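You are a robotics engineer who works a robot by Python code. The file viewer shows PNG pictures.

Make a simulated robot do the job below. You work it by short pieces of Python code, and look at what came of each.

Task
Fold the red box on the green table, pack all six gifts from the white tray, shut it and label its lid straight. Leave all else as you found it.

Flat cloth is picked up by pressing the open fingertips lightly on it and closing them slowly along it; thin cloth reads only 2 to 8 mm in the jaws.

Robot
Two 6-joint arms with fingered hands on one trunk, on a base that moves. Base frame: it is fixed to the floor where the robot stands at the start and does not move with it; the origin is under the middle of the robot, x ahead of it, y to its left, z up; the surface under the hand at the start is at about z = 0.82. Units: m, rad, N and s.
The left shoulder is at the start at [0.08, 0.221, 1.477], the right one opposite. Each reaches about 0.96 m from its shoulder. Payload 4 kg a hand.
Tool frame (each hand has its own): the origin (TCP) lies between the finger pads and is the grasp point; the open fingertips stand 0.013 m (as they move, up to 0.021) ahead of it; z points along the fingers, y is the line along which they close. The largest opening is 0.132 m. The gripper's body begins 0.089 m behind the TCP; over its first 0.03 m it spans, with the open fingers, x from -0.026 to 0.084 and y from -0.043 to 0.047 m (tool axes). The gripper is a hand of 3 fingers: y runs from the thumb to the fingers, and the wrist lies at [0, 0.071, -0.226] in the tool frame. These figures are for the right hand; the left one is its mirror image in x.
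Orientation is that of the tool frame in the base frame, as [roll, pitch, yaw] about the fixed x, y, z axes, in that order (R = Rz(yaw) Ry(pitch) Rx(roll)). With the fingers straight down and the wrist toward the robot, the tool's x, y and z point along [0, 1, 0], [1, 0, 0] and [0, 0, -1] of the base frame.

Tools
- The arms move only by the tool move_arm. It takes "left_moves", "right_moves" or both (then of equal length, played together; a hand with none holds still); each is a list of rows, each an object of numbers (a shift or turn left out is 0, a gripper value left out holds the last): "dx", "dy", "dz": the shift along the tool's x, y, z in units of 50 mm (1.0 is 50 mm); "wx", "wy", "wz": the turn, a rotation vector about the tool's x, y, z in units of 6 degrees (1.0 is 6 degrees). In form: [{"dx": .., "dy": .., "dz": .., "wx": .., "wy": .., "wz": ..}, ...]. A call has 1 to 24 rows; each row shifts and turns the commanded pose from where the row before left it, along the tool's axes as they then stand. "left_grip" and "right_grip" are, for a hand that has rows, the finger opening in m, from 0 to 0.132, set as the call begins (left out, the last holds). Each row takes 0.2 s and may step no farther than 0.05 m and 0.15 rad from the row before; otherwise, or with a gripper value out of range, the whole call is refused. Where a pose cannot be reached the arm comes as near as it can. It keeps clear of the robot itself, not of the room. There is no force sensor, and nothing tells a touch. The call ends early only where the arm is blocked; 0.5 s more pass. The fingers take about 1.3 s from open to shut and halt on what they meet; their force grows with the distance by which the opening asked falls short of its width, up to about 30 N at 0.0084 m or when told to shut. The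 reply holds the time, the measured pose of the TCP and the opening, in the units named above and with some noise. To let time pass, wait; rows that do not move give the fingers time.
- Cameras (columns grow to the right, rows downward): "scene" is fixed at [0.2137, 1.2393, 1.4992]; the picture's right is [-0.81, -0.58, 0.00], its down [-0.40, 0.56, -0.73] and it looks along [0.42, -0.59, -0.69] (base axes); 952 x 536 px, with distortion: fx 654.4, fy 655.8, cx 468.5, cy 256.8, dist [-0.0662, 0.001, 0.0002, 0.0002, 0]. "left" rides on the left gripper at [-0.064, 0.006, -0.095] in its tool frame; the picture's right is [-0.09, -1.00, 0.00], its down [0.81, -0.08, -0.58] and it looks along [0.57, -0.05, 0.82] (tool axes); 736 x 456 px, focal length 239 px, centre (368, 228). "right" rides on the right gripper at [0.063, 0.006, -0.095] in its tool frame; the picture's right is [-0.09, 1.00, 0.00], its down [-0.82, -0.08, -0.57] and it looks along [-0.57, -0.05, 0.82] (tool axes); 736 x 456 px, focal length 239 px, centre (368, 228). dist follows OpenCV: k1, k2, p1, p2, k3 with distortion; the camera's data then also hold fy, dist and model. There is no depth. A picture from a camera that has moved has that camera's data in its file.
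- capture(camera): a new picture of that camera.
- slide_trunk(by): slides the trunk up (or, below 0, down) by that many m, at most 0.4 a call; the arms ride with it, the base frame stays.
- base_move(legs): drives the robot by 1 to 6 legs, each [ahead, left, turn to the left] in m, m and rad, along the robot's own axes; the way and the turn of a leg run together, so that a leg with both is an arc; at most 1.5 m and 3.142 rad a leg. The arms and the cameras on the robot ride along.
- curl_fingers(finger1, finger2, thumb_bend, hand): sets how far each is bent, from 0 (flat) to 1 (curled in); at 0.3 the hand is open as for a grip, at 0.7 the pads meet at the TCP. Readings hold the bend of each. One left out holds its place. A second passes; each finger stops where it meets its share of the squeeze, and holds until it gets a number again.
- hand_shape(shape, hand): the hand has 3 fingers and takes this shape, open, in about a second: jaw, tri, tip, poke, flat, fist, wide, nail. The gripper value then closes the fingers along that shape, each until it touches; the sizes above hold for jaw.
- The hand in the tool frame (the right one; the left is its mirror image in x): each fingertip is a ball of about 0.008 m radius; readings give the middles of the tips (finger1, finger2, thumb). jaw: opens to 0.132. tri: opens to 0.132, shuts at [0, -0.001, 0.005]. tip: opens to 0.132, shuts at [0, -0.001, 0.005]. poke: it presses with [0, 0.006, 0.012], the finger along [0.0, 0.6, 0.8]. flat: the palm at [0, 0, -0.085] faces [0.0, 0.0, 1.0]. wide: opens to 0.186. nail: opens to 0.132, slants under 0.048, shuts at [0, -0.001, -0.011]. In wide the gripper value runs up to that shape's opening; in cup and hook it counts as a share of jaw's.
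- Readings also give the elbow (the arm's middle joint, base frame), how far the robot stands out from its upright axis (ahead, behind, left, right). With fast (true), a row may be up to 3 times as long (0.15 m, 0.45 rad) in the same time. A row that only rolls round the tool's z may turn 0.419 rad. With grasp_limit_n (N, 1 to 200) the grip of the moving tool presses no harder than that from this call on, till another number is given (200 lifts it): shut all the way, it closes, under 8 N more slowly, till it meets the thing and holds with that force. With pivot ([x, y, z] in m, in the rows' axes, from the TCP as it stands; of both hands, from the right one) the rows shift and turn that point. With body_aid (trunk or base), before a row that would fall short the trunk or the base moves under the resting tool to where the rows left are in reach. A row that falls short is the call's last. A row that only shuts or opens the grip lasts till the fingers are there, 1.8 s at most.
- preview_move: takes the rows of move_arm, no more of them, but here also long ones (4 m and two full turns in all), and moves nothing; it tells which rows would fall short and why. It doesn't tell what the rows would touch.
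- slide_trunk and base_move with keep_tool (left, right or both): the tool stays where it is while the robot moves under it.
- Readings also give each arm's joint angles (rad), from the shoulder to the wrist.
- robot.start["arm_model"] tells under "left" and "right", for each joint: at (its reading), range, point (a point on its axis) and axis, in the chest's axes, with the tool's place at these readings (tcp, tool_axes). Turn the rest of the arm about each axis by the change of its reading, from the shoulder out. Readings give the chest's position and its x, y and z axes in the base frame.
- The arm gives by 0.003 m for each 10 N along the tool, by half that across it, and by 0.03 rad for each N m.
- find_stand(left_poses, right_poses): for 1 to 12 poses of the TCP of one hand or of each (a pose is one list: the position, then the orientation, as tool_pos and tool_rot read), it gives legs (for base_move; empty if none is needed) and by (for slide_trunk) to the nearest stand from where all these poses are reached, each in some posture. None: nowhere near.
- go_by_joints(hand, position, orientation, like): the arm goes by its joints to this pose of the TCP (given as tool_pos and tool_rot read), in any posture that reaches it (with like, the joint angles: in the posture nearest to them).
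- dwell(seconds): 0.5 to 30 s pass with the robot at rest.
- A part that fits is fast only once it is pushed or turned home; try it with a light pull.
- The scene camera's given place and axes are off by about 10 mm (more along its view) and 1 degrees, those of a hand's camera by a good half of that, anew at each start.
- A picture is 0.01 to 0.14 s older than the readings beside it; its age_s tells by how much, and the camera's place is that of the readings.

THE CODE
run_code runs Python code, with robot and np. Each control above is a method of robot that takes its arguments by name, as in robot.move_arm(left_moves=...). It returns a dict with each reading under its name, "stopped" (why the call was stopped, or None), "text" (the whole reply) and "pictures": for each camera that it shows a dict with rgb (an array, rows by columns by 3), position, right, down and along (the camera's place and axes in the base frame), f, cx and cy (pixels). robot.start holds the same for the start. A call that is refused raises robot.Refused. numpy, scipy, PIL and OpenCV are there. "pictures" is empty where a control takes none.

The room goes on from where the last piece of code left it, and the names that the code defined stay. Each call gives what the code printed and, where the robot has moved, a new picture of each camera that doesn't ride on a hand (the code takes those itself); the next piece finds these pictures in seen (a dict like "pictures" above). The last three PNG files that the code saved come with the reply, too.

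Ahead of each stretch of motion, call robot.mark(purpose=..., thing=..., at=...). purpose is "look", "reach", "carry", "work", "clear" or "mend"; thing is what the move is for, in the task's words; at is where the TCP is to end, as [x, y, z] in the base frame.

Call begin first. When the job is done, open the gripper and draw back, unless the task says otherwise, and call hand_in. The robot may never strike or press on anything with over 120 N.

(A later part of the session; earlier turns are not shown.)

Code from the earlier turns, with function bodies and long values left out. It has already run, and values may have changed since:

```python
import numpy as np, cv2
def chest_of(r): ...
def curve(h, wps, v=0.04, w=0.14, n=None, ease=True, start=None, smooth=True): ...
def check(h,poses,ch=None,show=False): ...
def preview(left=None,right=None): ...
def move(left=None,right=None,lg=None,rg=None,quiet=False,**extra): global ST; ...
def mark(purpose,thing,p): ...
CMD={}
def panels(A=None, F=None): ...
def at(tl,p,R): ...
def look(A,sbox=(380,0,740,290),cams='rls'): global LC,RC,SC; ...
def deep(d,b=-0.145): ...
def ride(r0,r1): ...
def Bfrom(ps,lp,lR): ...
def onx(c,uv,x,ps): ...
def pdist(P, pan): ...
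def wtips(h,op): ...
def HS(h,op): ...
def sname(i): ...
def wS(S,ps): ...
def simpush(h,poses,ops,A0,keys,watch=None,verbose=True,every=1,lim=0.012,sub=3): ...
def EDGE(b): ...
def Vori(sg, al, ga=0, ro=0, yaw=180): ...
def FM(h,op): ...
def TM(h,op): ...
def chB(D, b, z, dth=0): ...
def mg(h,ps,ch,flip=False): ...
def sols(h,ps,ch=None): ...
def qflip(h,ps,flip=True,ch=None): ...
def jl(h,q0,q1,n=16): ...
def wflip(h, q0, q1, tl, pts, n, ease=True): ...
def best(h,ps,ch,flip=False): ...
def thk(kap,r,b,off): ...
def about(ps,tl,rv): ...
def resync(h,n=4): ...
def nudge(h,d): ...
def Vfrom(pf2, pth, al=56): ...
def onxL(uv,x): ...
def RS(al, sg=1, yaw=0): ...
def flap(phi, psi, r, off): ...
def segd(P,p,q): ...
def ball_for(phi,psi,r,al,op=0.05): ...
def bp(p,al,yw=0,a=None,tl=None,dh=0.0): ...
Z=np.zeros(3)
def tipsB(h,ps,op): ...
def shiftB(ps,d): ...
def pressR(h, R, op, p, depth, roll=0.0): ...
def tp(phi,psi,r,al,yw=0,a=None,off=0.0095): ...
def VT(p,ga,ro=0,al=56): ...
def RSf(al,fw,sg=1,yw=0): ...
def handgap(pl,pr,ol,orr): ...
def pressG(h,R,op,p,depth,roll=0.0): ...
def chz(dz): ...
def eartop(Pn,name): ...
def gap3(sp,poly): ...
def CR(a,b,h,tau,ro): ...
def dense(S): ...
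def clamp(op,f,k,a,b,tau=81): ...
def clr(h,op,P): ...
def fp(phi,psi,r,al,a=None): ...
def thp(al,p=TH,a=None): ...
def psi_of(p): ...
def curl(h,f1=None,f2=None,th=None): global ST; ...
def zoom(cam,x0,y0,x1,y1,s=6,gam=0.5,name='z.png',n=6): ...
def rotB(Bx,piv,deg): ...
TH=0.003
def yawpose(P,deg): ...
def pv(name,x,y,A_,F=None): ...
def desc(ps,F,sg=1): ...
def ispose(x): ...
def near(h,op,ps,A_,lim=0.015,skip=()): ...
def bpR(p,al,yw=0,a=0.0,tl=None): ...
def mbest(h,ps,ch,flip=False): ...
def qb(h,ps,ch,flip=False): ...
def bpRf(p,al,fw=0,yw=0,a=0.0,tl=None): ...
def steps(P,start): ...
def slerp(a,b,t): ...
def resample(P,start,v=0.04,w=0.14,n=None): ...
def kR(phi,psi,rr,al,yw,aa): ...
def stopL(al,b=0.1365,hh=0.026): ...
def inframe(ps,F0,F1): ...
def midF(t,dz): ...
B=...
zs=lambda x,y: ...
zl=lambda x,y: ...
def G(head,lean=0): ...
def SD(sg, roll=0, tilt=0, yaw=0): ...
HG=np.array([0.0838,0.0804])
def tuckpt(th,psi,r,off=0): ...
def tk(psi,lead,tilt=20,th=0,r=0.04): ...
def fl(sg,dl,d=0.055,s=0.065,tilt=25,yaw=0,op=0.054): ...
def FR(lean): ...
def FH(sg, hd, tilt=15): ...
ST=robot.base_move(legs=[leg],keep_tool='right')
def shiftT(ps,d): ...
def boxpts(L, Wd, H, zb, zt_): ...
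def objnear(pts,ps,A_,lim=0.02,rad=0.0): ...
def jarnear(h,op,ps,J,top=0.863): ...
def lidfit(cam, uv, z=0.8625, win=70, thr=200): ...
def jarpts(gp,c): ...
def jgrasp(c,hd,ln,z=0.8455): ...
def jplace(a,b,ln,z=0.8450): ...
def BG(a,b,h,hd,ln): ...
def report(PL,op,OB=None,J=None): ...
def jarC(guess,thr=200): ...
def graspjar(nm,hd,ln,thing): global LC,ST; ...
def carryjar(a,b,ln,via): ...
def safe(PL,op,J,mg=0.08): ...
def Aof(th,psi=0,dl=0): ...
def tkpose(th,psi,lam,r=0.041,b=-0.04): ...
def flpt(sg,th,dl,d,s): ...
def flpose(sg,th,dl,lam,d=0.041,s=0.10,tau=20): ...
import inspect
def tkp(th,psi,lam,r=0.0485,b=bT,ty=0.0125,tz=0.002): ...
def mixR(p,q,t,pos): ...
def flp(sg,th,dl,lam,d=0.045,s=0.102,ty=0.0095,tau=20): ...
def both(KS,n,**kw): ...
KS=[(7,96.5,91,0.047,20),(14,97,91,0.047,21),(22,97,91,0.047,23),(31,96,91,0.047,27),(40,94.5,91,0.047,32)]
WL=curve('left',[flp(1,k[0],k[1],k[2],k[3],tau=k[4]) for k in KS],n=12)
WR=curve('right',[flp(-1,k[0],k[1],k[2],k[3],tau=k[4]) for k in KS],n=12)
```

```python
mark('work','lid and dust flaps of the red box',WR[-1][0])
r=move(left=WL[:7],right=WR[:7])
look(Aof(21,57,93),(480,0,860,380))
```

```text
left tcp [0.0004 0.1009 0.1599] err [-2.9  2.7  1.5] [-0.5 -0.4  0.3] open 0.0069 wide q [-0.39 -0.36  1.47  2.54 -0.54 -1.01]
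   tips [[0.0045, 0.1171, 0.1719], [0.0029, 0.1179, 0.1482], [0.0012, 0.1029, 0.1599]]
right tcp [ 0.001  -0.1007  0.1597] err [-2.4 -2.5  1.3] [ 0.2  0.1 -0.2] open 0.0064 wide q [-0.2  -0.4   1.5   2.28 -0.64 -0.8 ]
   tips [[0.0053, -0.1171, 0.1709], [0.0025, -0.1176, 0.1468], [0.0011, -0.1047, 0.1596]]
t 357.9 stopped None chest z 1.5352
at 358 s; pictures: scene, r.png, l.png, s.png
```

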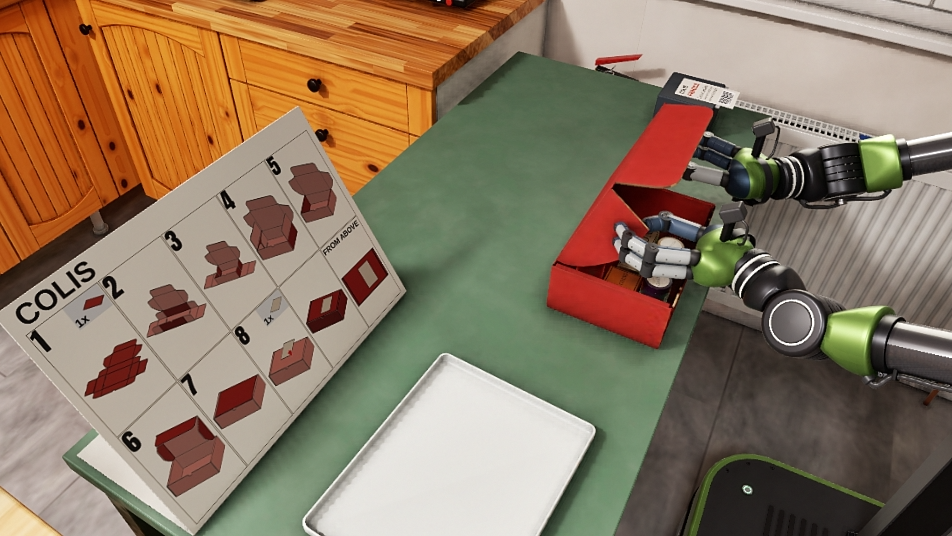

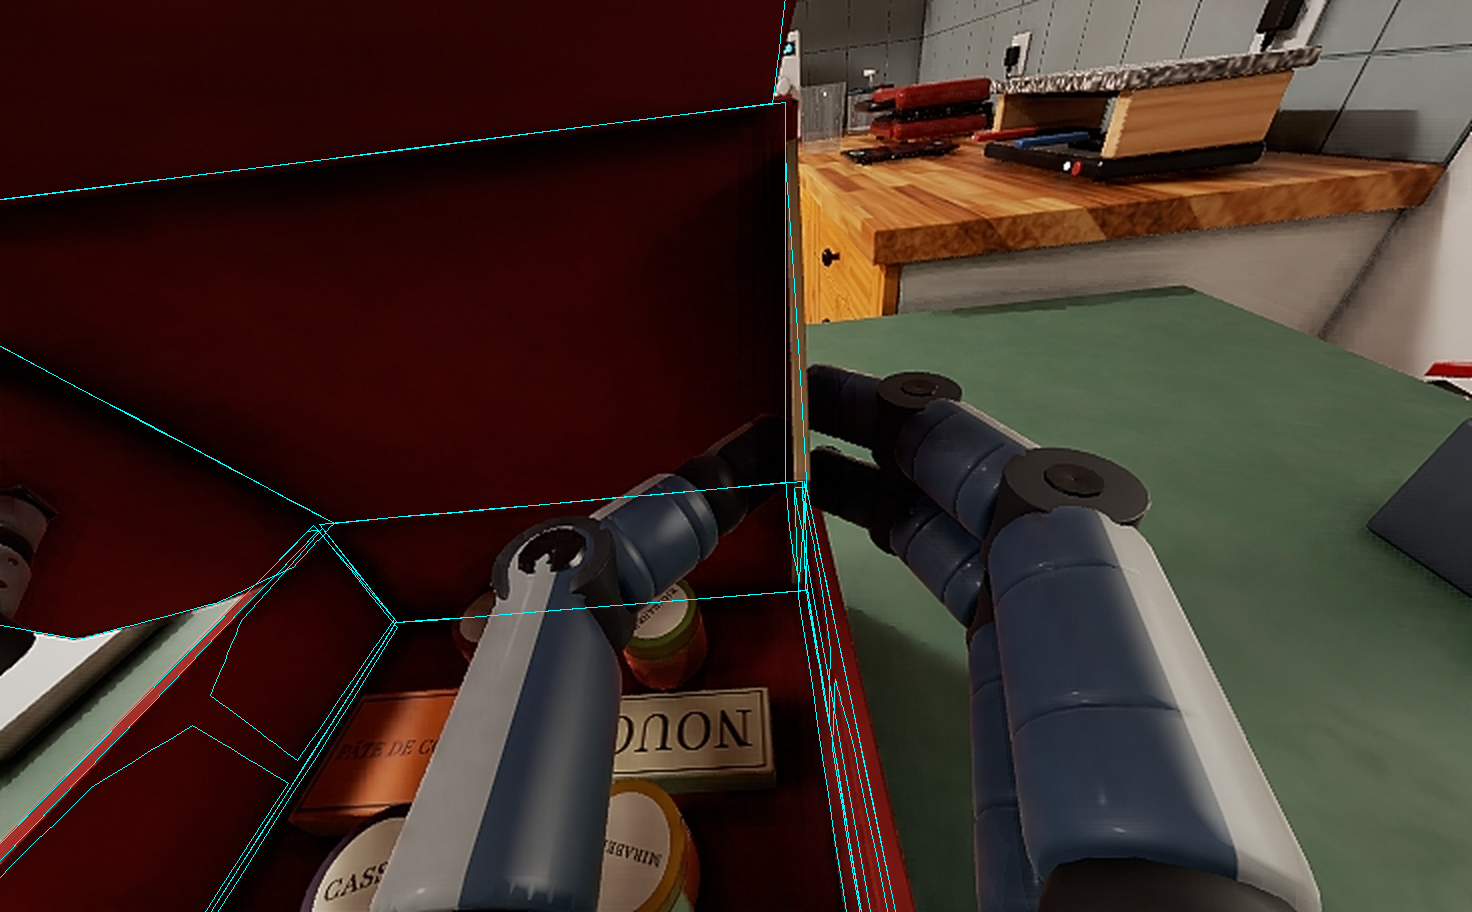

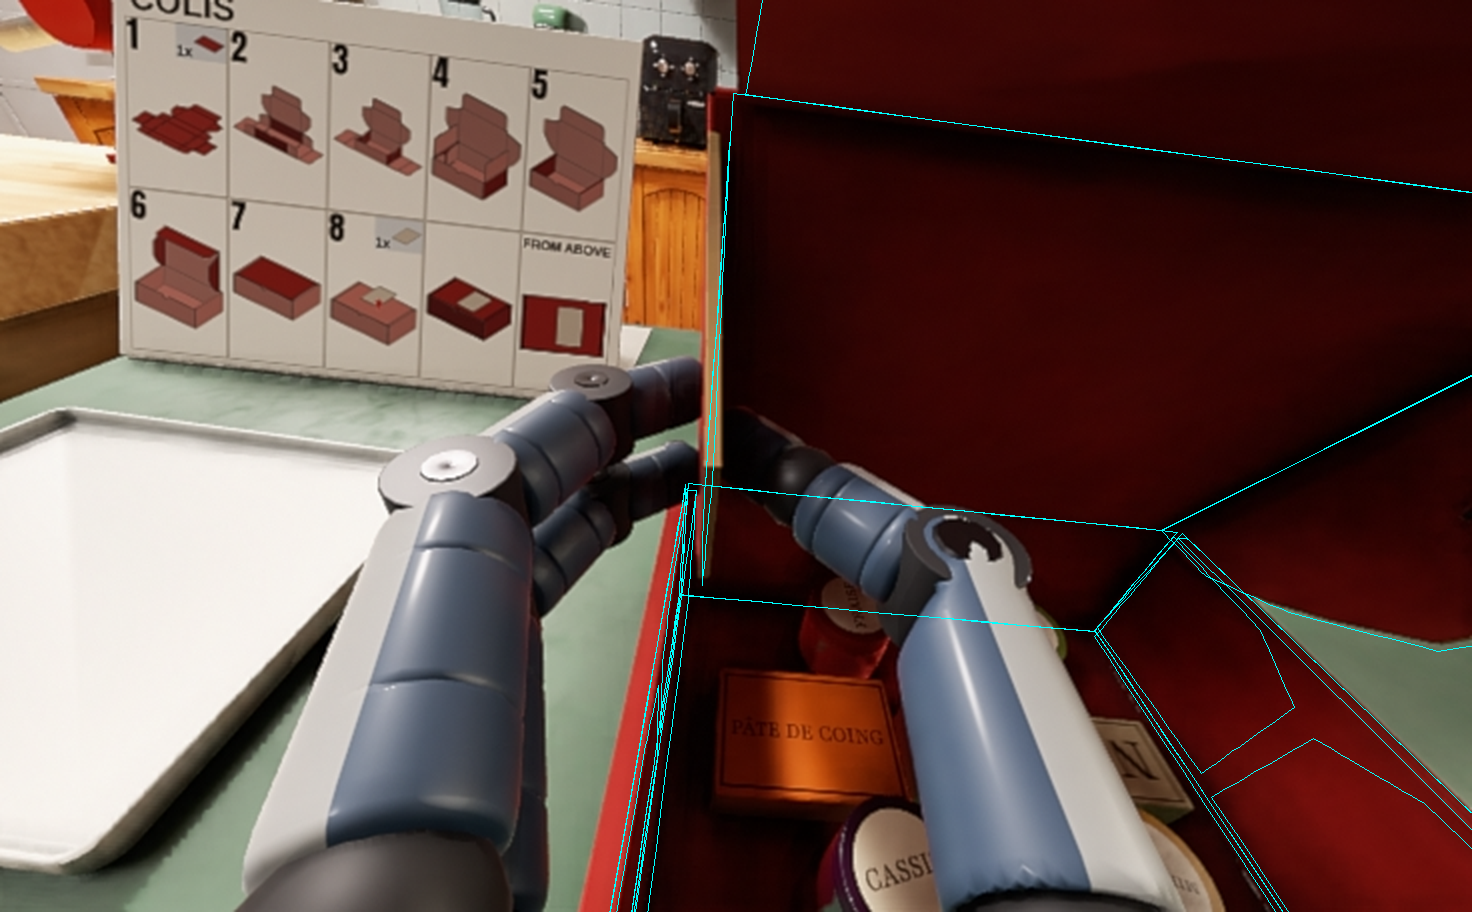

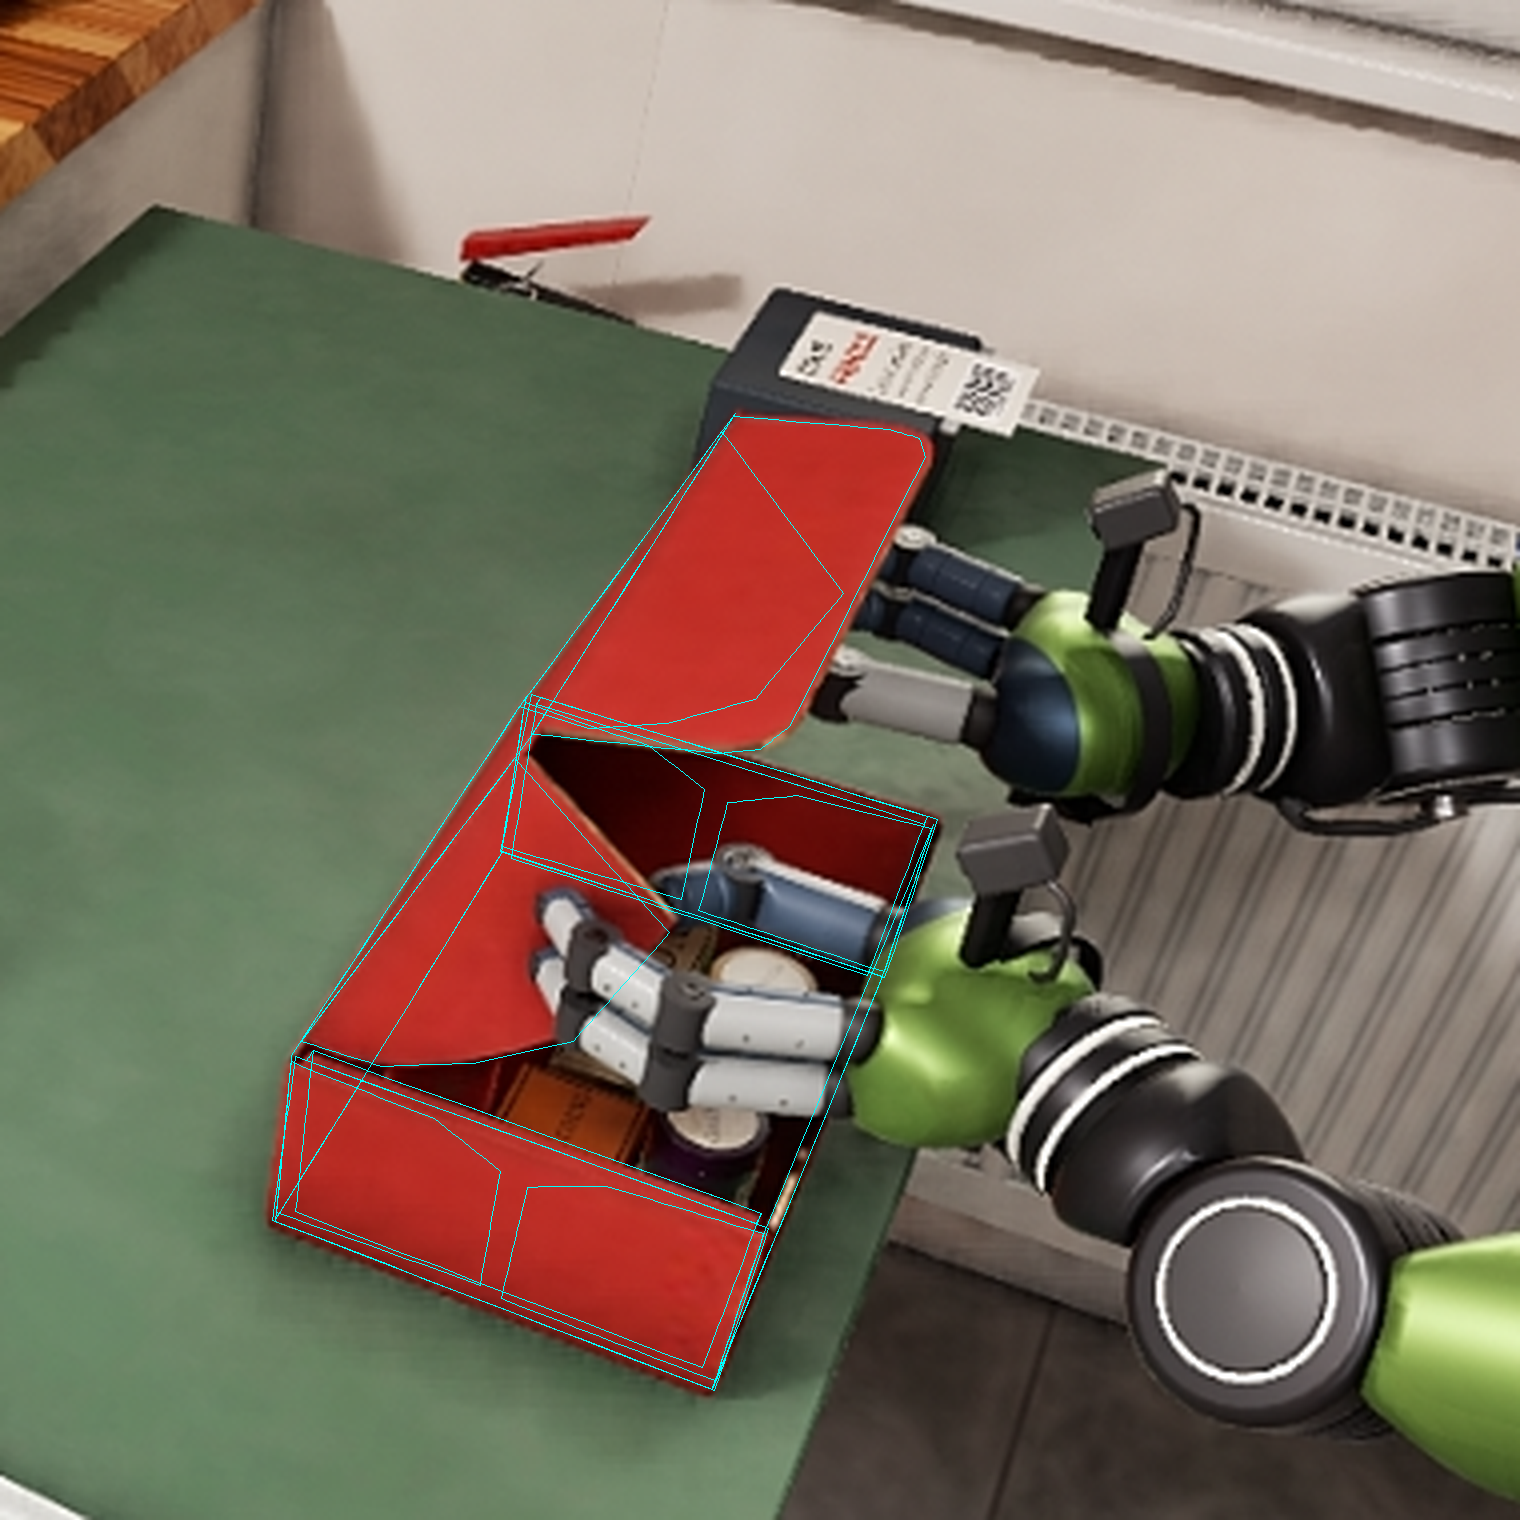

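```python
r=move(left=WL[7:],right=WR[7:])
look(Aof(40,57,92),(480,0,860,380))
```

```text
left tcp [-0.0188  0.1026  0.1314] err [-1.2  2.3  2.9] [-0.5 -0.5  0.6] open 0.007 wide q [-0.43 -0.27  1.16  2.79 -0.85 -1.38]
   tips [[-0.0178, 0.1189, 0.1441], [-0.0144, 0.1196, 0.1202], [-0.0179, 0.1047, 0.1315]]
right tcp [-0.021  -0.1019  0.1318] err [-3.4 -1.6  3.3] [ 0.4 -0.  -0.4] open 0.0068 wide q [-0.21 -0.31  1.19  2.55 -0.91 -1.2 ]
   tips [[-0.0196, -0.1186, 0.1445], [-0.0152, -0.1189, 0.1202], [-0.0208, -0.1059, 0.1317]]
t 359.3 stopped None chest z 1.5352
at 359 s; pictures: scene, r.png, l.png, s.png
```

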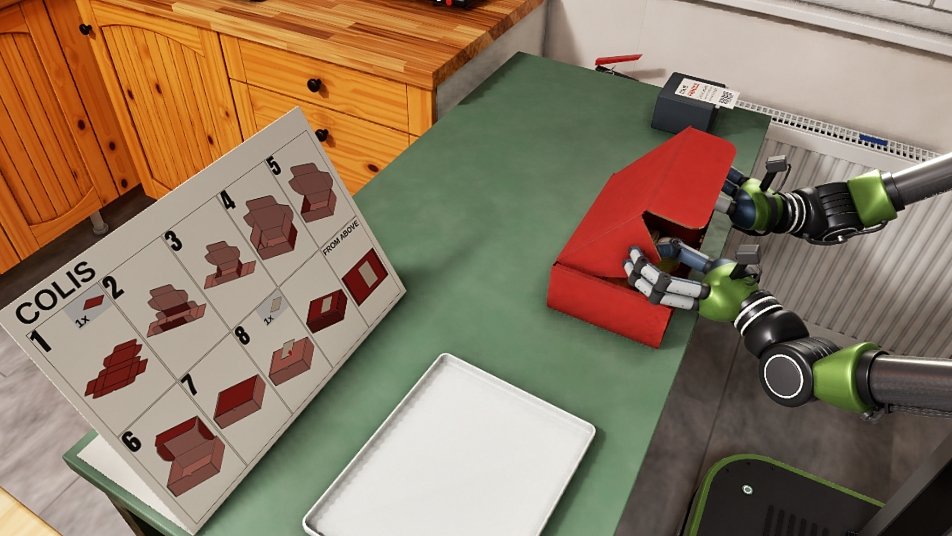

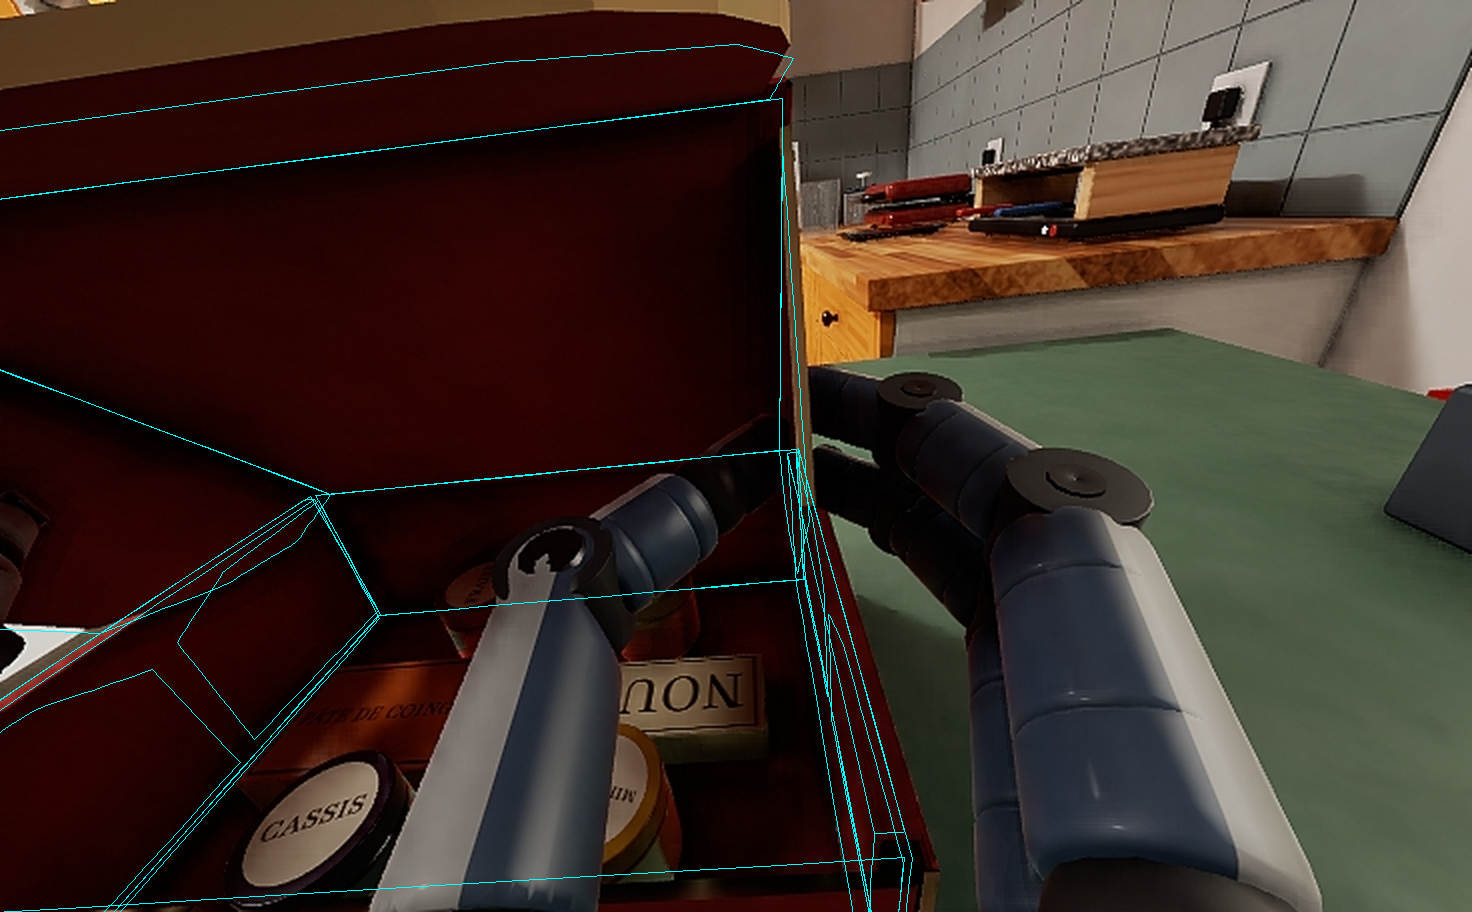

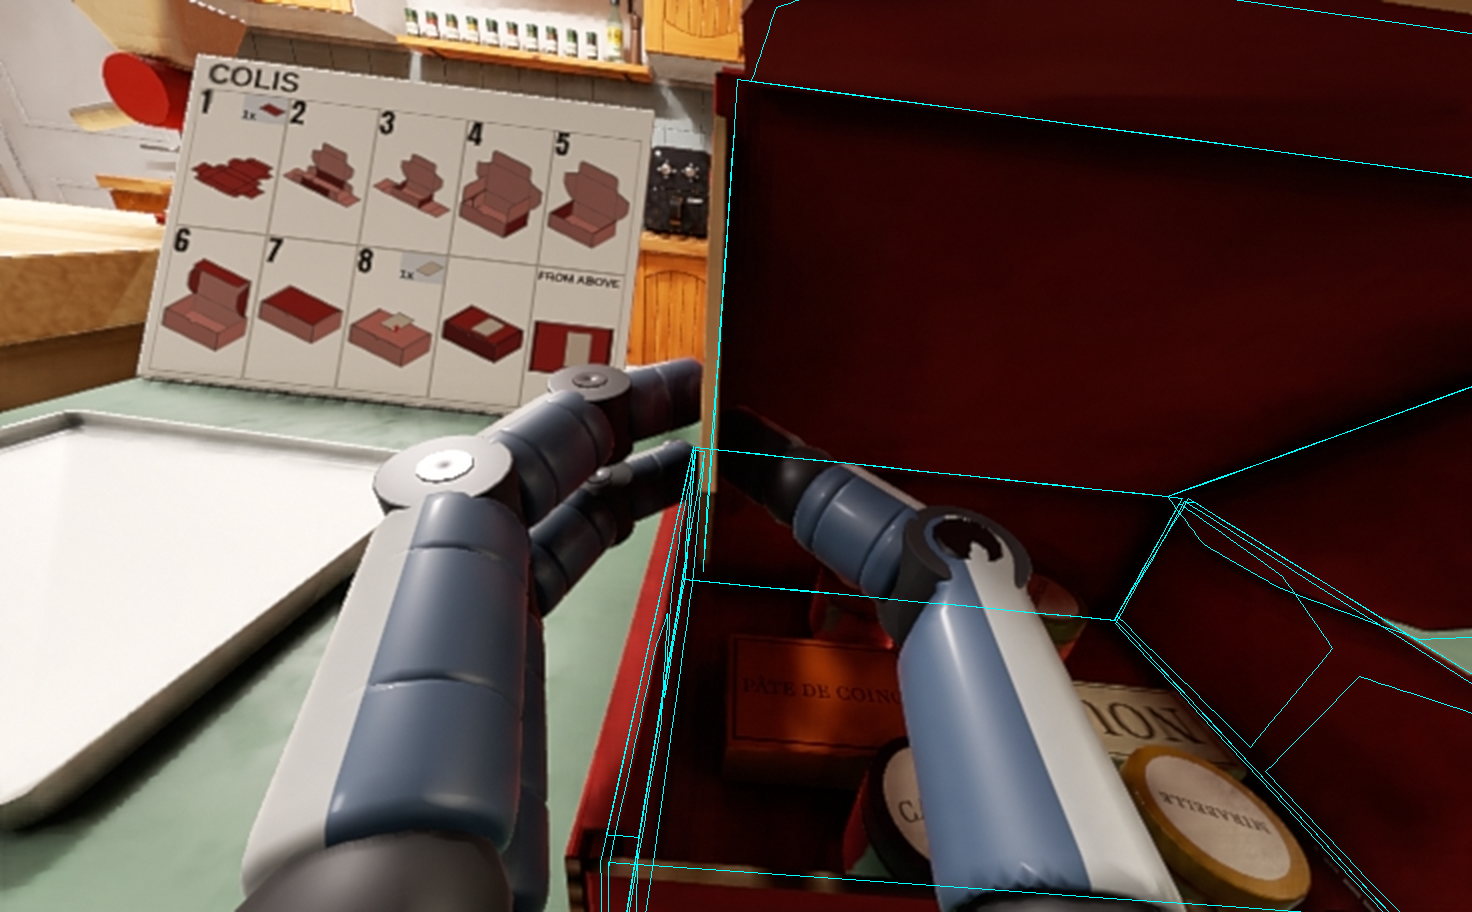

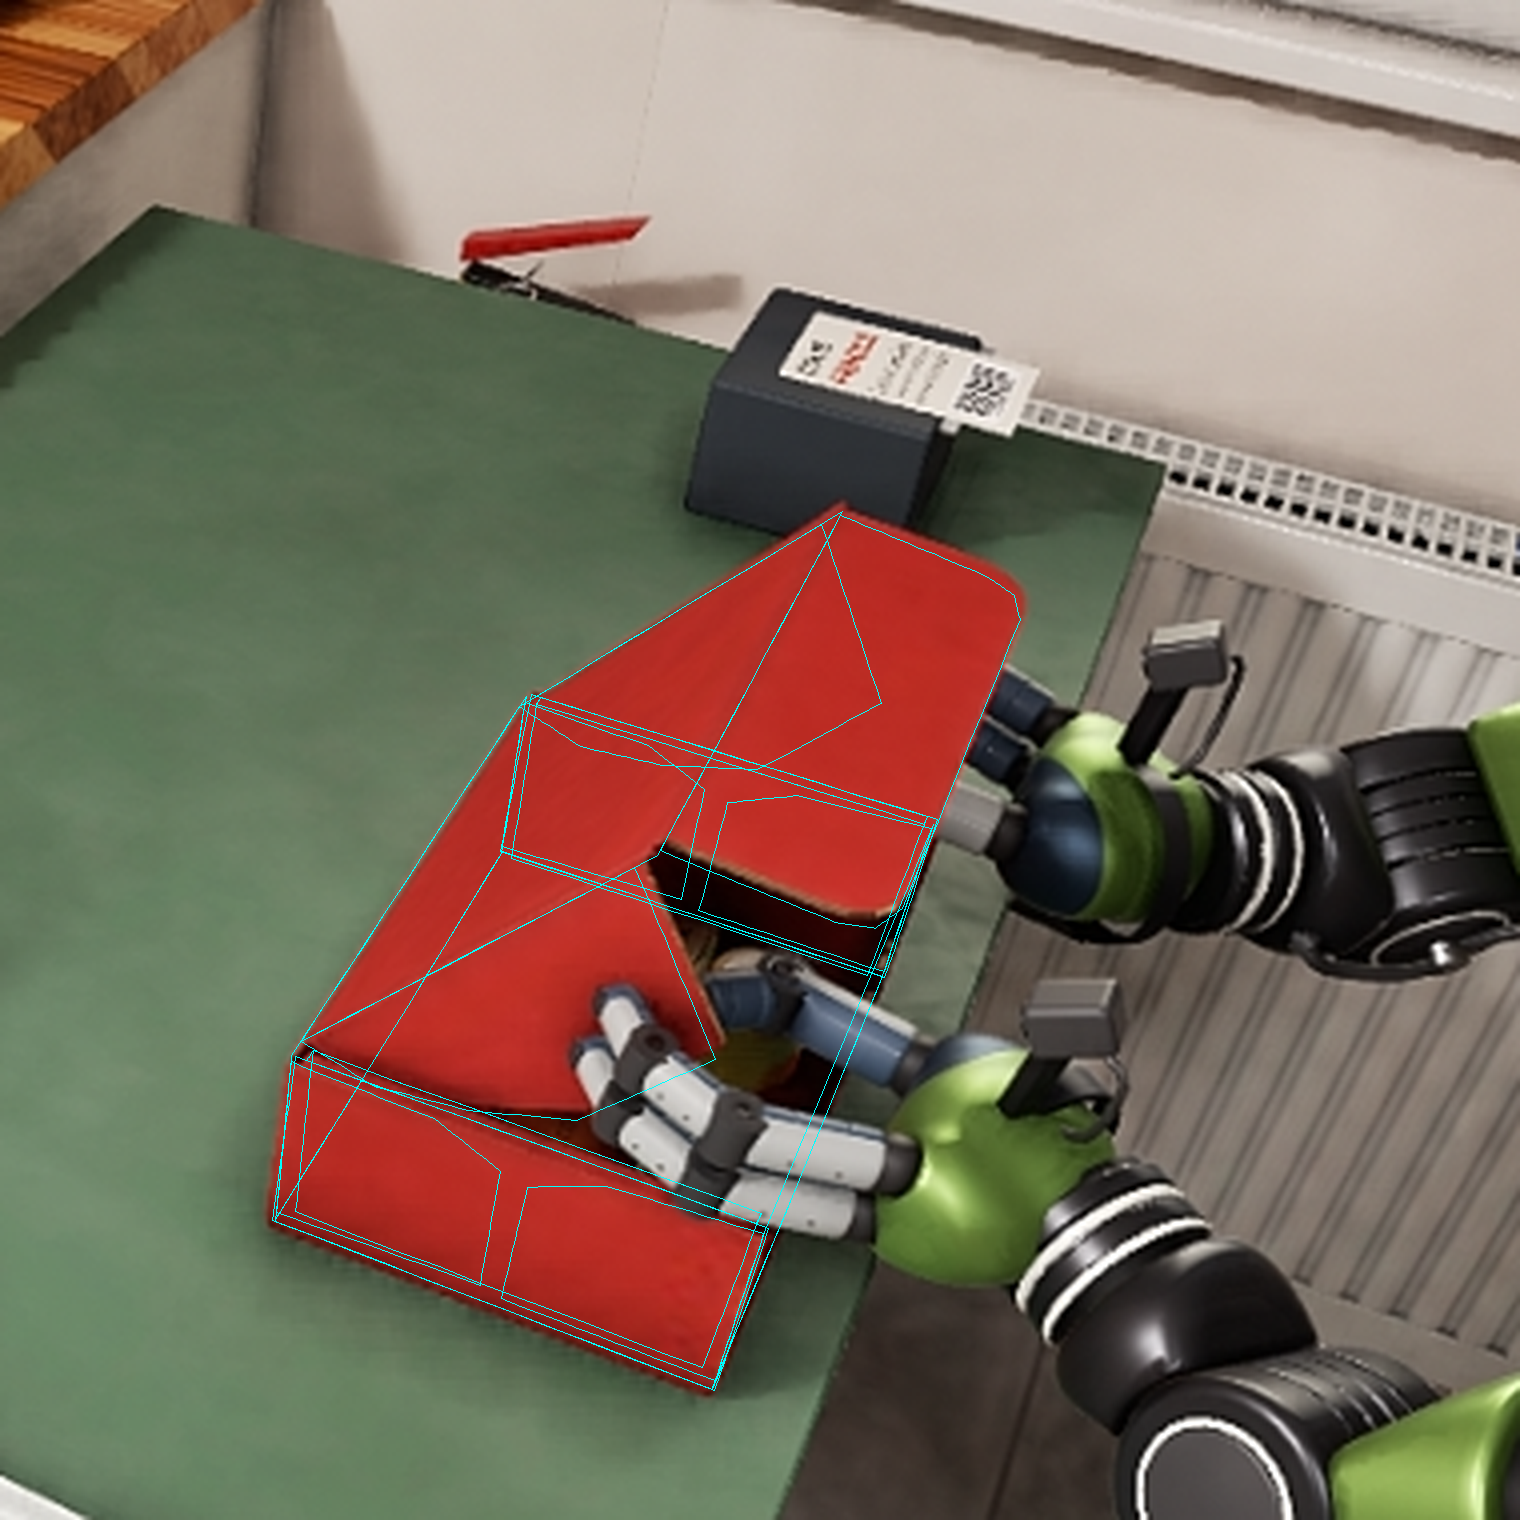

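```python
def lidpt(th,s,off=0.003):
    t=np.radians(th); return np.array([HG[0]-s*np.sin(t)+off*np.cos(t),HG[1]+s*np.cos(t)+off*np.sin(t)])
TIPL=np.array([[-0.012,0.008,0.005],[0.012,0.008,0.005],[0,-0.009,0.004]])
def lpress(th,s,b,Rb,gap=0.0):
    # Rb: orientation as given by SD/FR ; closed hand, lowest tip touches the lid's outer face
    t=np.radians(th); n=B.R@np.array([np.cos(t),0,np.sin(t)])
    R=at(Z,[0,0,0],Rb)[1]
    k=np.argmin([(R@q)@n for q in TIPL])
    a,h=lidpt(th,s,0.003+0.008+gap)
    c=TIPL.mean(0)
    p=at(c,[a,b,h],Rb)
    return (p[0]+n*((R@c)@n-(R@TIPL[k])@n),p[1])
def rthumb(th,psi,r,lam,op=0.08,b=0.0,gap=0.0):
    a,h=tuckpt(th,psi,r,0.001+0.008+gap)
    return at(np.array([0,-(op/2+0.009),0.003]),[a,b,h],FR(lam))
ch=chest_of(ST)
print(tipsB('right',rthumb(64,108,0.057,60),0.08))
for tilt in (40,50,60):
  for yaw in (10,25,40,55):
    for roll in (0,-30,-60,30):
        Rb=SD(1,roll,tilt,yaw)
        ps=[lpress(th,0.085,0.045,Rb) for th in (39,64,90)]
        m=[mbest('left',p,ch) for p in ps]
        if min(m)<0.15: continue
        nr=near('left',0.0,ps[0],Aof(39,56,89),0.006)
        g=handgap(ps[1],rthumb(64,108,0.057,60),0.0,0.08)
        print(tilt,yaw,roll,np.round(m,2),nr,round(g,3),np.round(qb('left',ps[1],ch),2))
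```

```text
[[-0.0251  0.012   0.177 ]
 [-0.0251 -0.012   0.177 ]
 [-0.0739 -0.      0.0944]]
40 10 30 [0.23 0.28 0.36] ['lid:th@18 -8', 'tuck:palm -3', 'dl:th@105 -3'] 0.042 [-0.03  0.02  0.    1.49  0.78 -1.73 -0.33]
40 25 30 [0.43 0.48 0.54] ['lid:palm -12', 'tuck:palm -15', 'dl:palm -8'] 0.042 [-0.02 -0.09  0.    1.53  0.94 -1.53 -0.24]
40 40 0 [0.35 0.38 0.43] ['lid:th@33 -9', 'tuck:th@86 -11', 'dl:palm 6'] 0.018 [-0.05 -0.04  0.    1.55  1.05 -1.63  0.4 ]
40 40 30 [0.68 0.72 0.77] ['lid:th@15 -8', 'tuck:palm -29', 'dl:f2@94 -5'] 0.022 [-0.05 -0.18  0.    1.54  1.1  -1.29 -0.19]
40 55 0 [0.63 0.67 0.72] ['lid:th@49 -9', 'tuck:th@86 -11', 'dl:f2@101 3'] 0.007 [-0.12 -0.15  0.    1.67  1.05 -1.34  0.57]
40 55 -30 [0.32 0.35 0.4 ] ['lid:f2@0 -0'] 0.006 [-0.1   0.08  0.    1.52  1.07 -1.66  1.08]
40 55 -60 [0.15 0.17 0.21] ['lid:f2@0 0'] 0.024 [-0.08  0.35  0.    1.09  1.17 -1.84  1.41]
40 55 30 [0.95 0.9  0.9 ] ['lid:f1@94 -11', 'tuck:palm -32', 'dl:f2@101 -11'] 0.003 [-0.14 -0.25  0.    1.54  1.3  -1.   -0.17]
50 10 30 [0.24 0.29 0.38] ['lid:th@18 -8', 'tuck:th@109 -11', 'dl:palm 4'] 0.035 [-0.1  -0.02  0.    1.61  0.67 -1.71 -0.12]
50 25 30 [0.44 0.49 0.57] ['lid:palm -9', 'tuck:palm -14', 'dl:palm -0'] 0.032 [-0.1  -0.11  0.    1.64  0.8  -1.51 -0.01]
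50 40 0 [0.28 0.32 0.38] ['lid:th@75 -10', 'tuck:th@82 -8'] 0.013 [-0.1   0.01  0.    1.59  0.94 -1.69  0.6 ]
50 40 30 [0.68 0.73 0.8 ] ['lid:th@18 -8', 'tuck:palm -25', 'dl:f2@101 -2'] 0.012 [-0.13 -0.19  0.    1.66  0.94 -1.27  0.09]
50 55 0 [0.52 0.57 0.64] ['lid:th@67 -9', 'tuck:th@82 -6'] 0.0 [-0.16 -0.09  0.    1.69  0.93 -1.44  0.8 ]
50 55 -30 [0.22 0.25 0.3 ] ['lid:f2@0 -0'] 0.007 [-0.13  0.17  0.    1.44  1.02 -1.76  1.21]
50 55 30 [0.89 0.89 0.88] ['lid:f2@79 -10', 'tuck:palm -33', 'dl:f2@98 -5'] -0.006 [-0.2  -0.26  0.    1.66  1.07 -0.99  0.18]
60 10 30 [0.23 0.29 0.39] ['lid:th@18 -8', 'tuck:th@101 -11'] 0.023 [-0.19 -0.03  0.    1.68  0.54 -1.72  0.08]
60 25 30 [0.42 0.48 0.57] ['lid:th@18 -8', 'tuck:th@105 -11'] 0.023 [-0.18 -0.11  0.    1.71  0.66 -1.53  0.23]
60 40 0 [0.2  0.24 0.31] ['lid:th@67 -7', 'tuck:th@75 -1'] 0.007 [-0.16  0.07  0.    1.58  0.85 -1.76  0.77]
60 40 30 [0.64 0.7  0.79] ['lid:th@18 -8', 'tuck:th@109 -11'] 0.01 [-0.2  -0.18  0.    1.73  0.77 -1.3   0.37]
60 55 0 [0.41 0.46 0.53] ['lid:th@67 -2', 'tuck:th@79 3'] -0.006 [-0.2  -0.02  0.    1.68  0.84 -1.55  0.99]
60 55 30 [0.82 0.83 0.89] ['lid:f2@98 -11', 'tuck:palm -15', 'dl:f2@94 3'] -0.004 [-0.26 -0.24  0.    1.74  0.86 -1.05  0.5 ]
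at 359 s; pictures: none, as the robot has not moved
```

```python
import time
t0=time.time()
S0=HS('left',0.0) if callable(HS) else None
print(type(S0), [type(x) for x in S0] if isinstance(S0,(tuple,list)) else getattr(S0,'shape',None))
try: print([getattr(x,'shape',len(x)) for x in S0])
except Exception as e: print(e)
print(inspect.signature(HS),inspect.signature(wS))
```

```text
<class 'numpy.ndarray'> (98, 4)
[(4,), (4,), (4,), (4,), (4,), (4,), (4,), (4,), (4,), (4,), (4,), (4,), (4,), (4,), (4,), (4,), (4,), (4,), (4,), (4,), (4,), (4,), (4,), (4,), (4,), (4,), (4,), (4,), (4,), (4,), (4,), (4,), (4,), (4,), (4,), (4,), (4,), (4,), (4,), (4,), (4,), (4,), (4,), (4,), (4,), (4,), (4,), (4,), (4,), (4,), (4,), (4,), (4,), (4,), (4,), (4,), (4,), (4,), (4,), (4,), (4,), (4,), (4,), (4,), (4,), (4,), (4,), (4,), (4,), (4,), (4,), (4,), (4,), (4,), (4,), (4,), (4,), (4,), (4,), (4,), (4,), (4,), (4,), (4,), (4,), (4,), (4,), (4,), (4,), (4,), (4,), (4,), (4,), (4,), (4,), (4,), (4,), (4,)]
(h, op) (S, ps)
at 359 s; pictures: none, as the robot has not moved
```

```python
def gapof(h,op,ps,A_,names,back=0.02):
    S_=HS(h,op); S_=S_[S_[:,2]<0.005-back]
    W=ps[0]+S_[:,:3]@ps[1].T
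    pn=panels(A_)
    return min(float(np.min(pdist(W,pn[k])-S_[:,3])) for k in names)
for tilt in (25,35,45):
  for yaw in (40,50,60):
    for roll in (-15,-30,-45):
        Rb=SD(1,roll,tilt,yaw)
        ps=[lpress(th,0.09,0.065,Rb) for th in (39,64,90)]
        m=[mbest('left',p,ch) for p in ps]
        if min(m)<0.2: continue
        g0=[gapof('left',0,p,Aof(th,psi,89),('lid','tuck','dl','tl')) for p,th,psi in zip(ps,(39,64,90),(56,108,90))]
        g=handgap(ps[1],rthumb(64,108,0.057,65),0.0,0.08)
        print(tilt,yaw,roll,np.round(m,2),np.round(np.array(g0)*1000),round(g,3),np.round(qb('left',ps[1],ch),2))
for lam in (50,65,80):
    for k in [(56,57,0.06),(64,108,0.057),(70,102,0.055)]:
        p=rthumb(*k,lam)
        print(lam,k,np.round(B.l(p[0]),3),np.round(qb('right',p,ch),2),near('right',0.08,p,Aof(k[0],k[1],89),0.02))
```

```text
Traceback (most recent call last):
  File "code266", line 13, in <module>
    g0=[gapof('left',0,p,Aof(th,psi,89),('lid','tuck','dl','tl')) for p,th,psi in zip(ps,(39,64,90),(56,108,90))]
        ~~~~~^^^^^^^^^^^^^^^^^^^^^^^^^^^^^^^^^^^^^^^^^^^^^^^^^^^^
  File "code266", line 5, in gapof
    return min(float(np.min(pdist(W,pn[k])-S_[:,3])) for k in names)
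  File "code266", line 5, in <genexpr>
    return min(float(np.min(pdist(W,pn[k])-S_[:,3])) for k in names)
                            ~~~~~^^^^^^^^^
  File "code65", line 10, in pdist
    return np.hypot(de,np.maximum(abs(z)-TH/2,0))-P[:,3],np.c_[xy,z]
                                                  ~^^^^^
IndexError: index 3 is out of bounds for axis 1 with size 3
at 359 s; pictures: none, as the robot has not moved
```

```python
def gapof(h,op,ps,A_,names,back=0.02):
    S_=HS(h,op); S_=S_[S_[:,2]<0.005-back]
    W=np.c_[ps[0]+S_[:,:3]@ps[1].T,S_[:,3]]
    pn=panels(A_)
    return min(float(np.min(pdist(W,pn[k])[0])) for k in names)
print('TH',TH)
for tilt in (25,35,45):
  for yaw in (40,50,60):
    for roll in (-15,-30,-45):
        Rb=SD(1,roll,tilt,yaw)
        ps=[lpress(th,0.09,0.065,Rb) for th in (39,64,90)]
        m=[mbest('left',p,ch) for p in ps]
        if min(m)<0.2: continue
        g0=[gapof('left',0,p,Aof(th,psi,89),('lid','tuck','dl','tl')) for p,th,psi in zip(ps,(39,64,90),(56,108,90))]
        g=handgap(ps[1],rthumb(64,108,0.057,65),0.0,0.08)
        print(tilt,yaw,roll,np.round(m,2),np.round(np.array(g0)*1000),round(g,3),np.round(qb('left',ps[1],ch),2))
for lam in (50,65,80):
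    for k in [(56,57,0.06),(64,108,0.057),(70,102,0.055)]:
        p=rthumb(*k,lam)
        print(lam,k,np.round(B.l(p[0]),3),np.round(qb('right',p,ch),2),near('right',0.08,p,Aof(k[0],k[1],89),0.02))
```

```text
TH 0.003
25 40 -15 [0.26 0.27 0.3 ] [-10.   8.   8.] 0.038 [ 0.07 -0.01  0.    1.43  1.23 -1.74  0.36]
25 50 -15 [0.44 0.46 0.5 ] [-10.   7.  10.] 0.03 [ 0.03 -0.1   0.    1.56  1.22 -1.54  0.46]
25 50 -30 [0.34 0.36 0.4 ] [ 5.  9. 10.] 0.029 [ 0.03 -0.02  0.    1.53  1.22 -1.65  0.76]
25 50 -45 [0.26 0.27 0.31] [ 8. 10. 10.] 0.033 [ 0.02  0.08  0.    1.44  1.24 -1.73  1.02]
25 60 -15 [0.65 0.68 0.73] [-10.   6.  11.] 0.021 [-0.04 -0.19  0.    1.67  1.19 -1.32  0.57]
25 60 -30 [0.51 0.54 0.59] [ 4.  9. 12.] 0.021 [-0.04 -0.1   0.    1.66  1.14 -1.46  0.89]
25 60 -45 [0.39 0.42 0.47] [ 7. 11. 13.] 0.025 [-0.03  0.01  0.    1.58  1.13 -1.59  1.15]
35 40 -15 [0.2  0.22 0.27] [-6. 11. 11.] 0.035 [ 0.03  0.03  0.    1.48  1.13 -1.79  0.55]
35 50 -15 [0.37 0.39 0.44] [-5. 11. 12.] 0.027 [-0.01 -0.06  0.    1.6   1.11 -1.61  0.67]
35 50 -30 [0.25 0.27 0.32] [ 8. 12. 12.] 0.028 [-0.01  0.05  0.    1.51  1.14 -1.73  0.92]
35 60 -15 [0.55 0.59 0.65] [-3. 10. 13.] 0.018 [-0.07 -0.13  0.    1.7   1.06 -1.42  0.8 ]
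35 60 -30 [0.4  0.43 0.49] [ 8. 12. 14.] 0.02 [-0.06 -0.02  0.    1.63  1.06 -1.58  1.06]
35 60 -45 [0.28 0.3  0.36] [11. 14. 14.] 0.027 [-0.05  0.11  0.    1.49  1.09 -1.7   1.28]
45 50 -15 [0.28 0.31 0.37] [ 2. 14. 15.] 0.024 [-0.05  0.01  0.    1.6   1.02 -1.7   0.85]
45 60 -15 [0.43 0.47 0.54] [ 4. 13. 16.] 0.015 [-0.1  -0.06  0.    1.69  0.97 -1.53  0.99]
45 60 -30 [0.28 0.32 0.38] [11. 15. 16.] 0.021 [-0.09  0.08  0.    1.57  1.   -1.69  1.21]
50 (56, 57, 0.06) [-0.077 -0.     0.193] [-0.78 -0.25  0.    2.07 -0.12 -1.71  0.77] ['tuck:th@0 -3']
50 (64, 108, 0.057) [-0.046 -0.     0.134] [-0.71 -0.2   0.    1.86 -0.11 -1.53  0.72] ['front:th@3 8', 'tuck:th@0 -3']
50 (70, 102, 0.055) [-0.052 -0.     0.121] [-0.73 -0.21  0.    1.83 -0.12 -1.49  0.74] ['front:th@0 -6', 'tuck:th@0 -3']
65 (56, 57, 0.06) [-0.088  0.     0.199] [-0.95 -0.36  0.    2.06 -0.35 -1.45  0.96] ['tuck:th@0 -2']
65 (64, 108, 0.057) [-0.057 -0.     0.14 ] [-0.86 -0.3   0.    1.85 -0.34 -1.27  0.92] ['front:th@11 7', 'tuck:th@0 -3']
65 (70, 102, 0.055) [-0.063 -0.     0.127] [-0.87 -0.3   0.    1.81 -0.35 -1.24  0.95] ['front:th@3 -6', 'tuck:th@0 -3']
80 (56, 57, 0.06) [-0.1    0.     0.202] [-1.12 -0.42  0.    1.96 -0.65 -1.28  1.24] ['tuck:th@0 -2']
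80 (64, 108, 0.057) [-0.07  -0.     0.143] [-1.01 -0.35  0.    1.74 -0.66 -1.09  1.24] ['front:th@18 4', 'tuck:th@0 -3']
80 (70, 102, 0.055) [-0.076 -0.     0.13 ] [-1.03 -0.34  0.    1.7  -0.68 -1.07  1.29] ['front:th@3 -7', 'tuck:th@0 -3']
at 359 s; pictures: none, as the robot has not moved
```

```python
A=Aof(39,56,89)
RbL=SD(1,-28,38,52)
L0=CMD['left']; R0=CMD['right']
L1=at(Z,[-0.072,0.112,0.132],SD(1,0,2,88)); R1=at(Z,[-0.072,-0.100,0.132],SD(-1,0,2,90))
PL1=[L0,L0]+curve('left',[L1],n=5); PR1=[R0,R0]+curve('right',[R1],n=5)
for p,q in zip(PL1,PR1):
    print(np.round(B.l(p[0]),3),near('left',0.04,p,A,0.015),'|',near('right',0.08,q,A,0.015),round(handgap(p,q,0.04,0.08),3))
preview(left=PL1,right=PR1)
Lrdy=lpress(39,0.10,0.065,RbL,gap=0.012)
Rrdy=at(np.array([0,-0.049,0.003]),[-0.128,0,0.180],FR(65))
print(np.round(B.l(Lrdy[0]),3),np.round(B.l(Rrdy[0]),3))
L2=mixR(L1,Lrdy,0.25,[-0.066,0.165,0.145]); L3=mixR(L1,Lrdy,0.65,[-0.01,0.175,0.18]); L4=mixR(L1,Lrdy,0.95,[0.042,0.125,0.192])
R2=mixR(R1,Rrdy,0.25,[-0.105,-0.085,0.15]); R3=mixR(R1,Rrdy,0.65,[-0.125,-0.045,0.195])
PL2=curve('left',[L2,L3,L4,Lrdy],n=16,start=L1); PR2=curve('right',[R2,R3,Rrdy],n=16,start=R1)
for i,(p,q) in enumerate(zip(PL2,PR2)):
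    op=0.04 if i<2 else 0.0
    print(np.round(B.l(p[0]),3),near('left',op,p,A,0.015),'|',np.round(B.l(q[0]),3),near('right',0.08,q,A,0.015),round(handgap(p,q,op,0.08),3))
print(steps(PL2,L1),steps(PR2,R1))
preview(left=PL1+PL2,right=PR1+PR2)
check('left',PL1+PL2);check('right',PR1+PR2)
```

```text
[-0.018  0.1    0.129] ['dl:f2@0 2'] | [] 0.066
[-0.018  0.1    0.129] ['dl:f2@0 2'] | [] 0.066
[-0.024  0.102  0.129] ['dl:f2@0 4'] | [] 0.067
[-0.038  0.105  0.13 ] ['dl:f2@0 6'] | [] 0.071
[-0.052  0.108  0.131] ['dl:f1@0 10'] | [] 0.075
[-0.065  0.111  0.132] [] | [] 0.078
[-0.072  0.112  0.132] [] | [] 0.08
every row is in reach
left fingertips at the last pose, as now bent (base frame): [[0.333, 0.62, 0.964], [0.333, 0.621, 0.94], [0.332, 0.606, 0.952]]
right fingertips at the last pose, as now bent (base frame): [[0.364, 0.379, 0.966], [0.364, 0.378, 0.942], [0.359, 0.391, 0.954]]
[0.044 0.065 0.183] [-0.11   0.     0.226]
[-0.071  0.122  0.134] [] | [-0.077 -0.098  0.134] [] 0.091
[-0.069  0.142  0.137] ['dl:th@0 11'] | [-0.088 -0.095  0.138] [] 0.112
[-0.067  0.157  0.141] [] | [-0.096 -0.091  0.143] [] 0.141
[-0.066  0.166  0.146] [] | [-0.104 -0.086  0.149] [] 0.151
[-0.061  0.17   0.152] [] | [-0.109 -0.081  0.155] [] 0.159
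[-0.052  0.174  0.159] [] | [-0.114 -0.075  0.162] ['tuck:f1@0 11'] 0.167
[-0.04   0.175  0.166] [] | [-0.119 -0.069  0.17 ] ['tuck:f1@0 12'] 0.175
[-0.026  0.176  0.173] [] | [-0.122 -0.062  0.178] [] 0.181
[-0.013  0.175  0.179] [] | [-0.125 -0.054  0.186] [] 0.186
[0.001 0.171 0.183] [] | [-0.125 -0.047  0.193] [] 0.189
[0.016 0.161 0.187] [] | [-0.124 -0.039  0.2  ] [] 0.19
[0.031 0.146 0.19 ] [] | [-0.123 -0.031  0.206] [] 0.175
[0.041 0.129 0.192] [] | [-0.12  -0.023  0.212] [] 0.156
[0.045 0.105 0.19 ] [] | [-0.117 -0.014  0.218] [] 0.129
[0.045 0.079 0.186] ['lid:f2@0 14'] | [-0.113 -0.005  0.223] [] 0.103
[0.044 0.065 0.183] ['lid:f2@0 12'] | [-0.11   0.     0.226] [] 0.091
(array([0.01 , 0.02 , 0.016, 0.01 , 0.009, 0.012, 0.015, 0.015, 0.014, 0.014, 0.019, 0.021, 0.019, 0.025, 0.027, 0.013]), array([0.05, 0.09, 0.09, 0.09, 0.09, 0.09, 0.09, 0.09, 0.09, 0.09, 0.09, 0.09, 0.09, 0.05, 0.03, 0.01])) (array([0.006, 0.012, 0.011, 0.01 , 0.01 , 0.011, 0.011, 0.011, 0.011, 0.01 , 0.01 , 0.01 , 0.011, 0.011, 0.012, 0.006]), array([0.05, 0.11, 0.11, 0.11, 0.11, 0.11, 0.11, 0.11, 0.11, 0.11, 0.11, 0.11, 0.11, 0.11, 0.11, 0.05]))
left hand would fall short: row 11, 12, 13, 14, 15, 16, 17 (row 11: the arm would meet the robot's body; short by 0.004 m and 0.035 rad; another posture of the arm reaches the last pose; with body_aid the robot looks for a place from which the rows are in reach)
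left fingertips at the last pose, as now bent (base frame): [[0.47, 0.582, 1.003], [0.451, 0.589, 0.991], [0.453, 0.574, 1.003]]
right fingertips at the last pose, as now bent (base frame): [[0.316, 0.502, 1.061], [0.32, 0.478, 1.062], [0.309, 0.489, 1.051]]
left 23 rows; margins [0.12 0.12 0.13 0.18 0.22 0.28 0.31 0.57 0.62 0.62 0.62 0.65 0.64 0.55 0.46 0.38 0.3  0.25 0.21 0.17 0.18 0.22 0.24] max dq 0.41 end q [-0.03  0.13  1.56  1.11 -1.77  1.06]
right 23 rows; margins [0.32 0.32 0.33 0.34 0.35 0.36 0.37 0.42 0.53 0.53 0.5  0.48 0.46 0.45 0.45 0.46 0.45 0.41 0.39 0.38 0.38 0.39 0.4 ] max dq 0.76 end q [-1.03 -0.39  2.17 -0.37 -1.56  1.01]
at 359 s; pictures: scene
```

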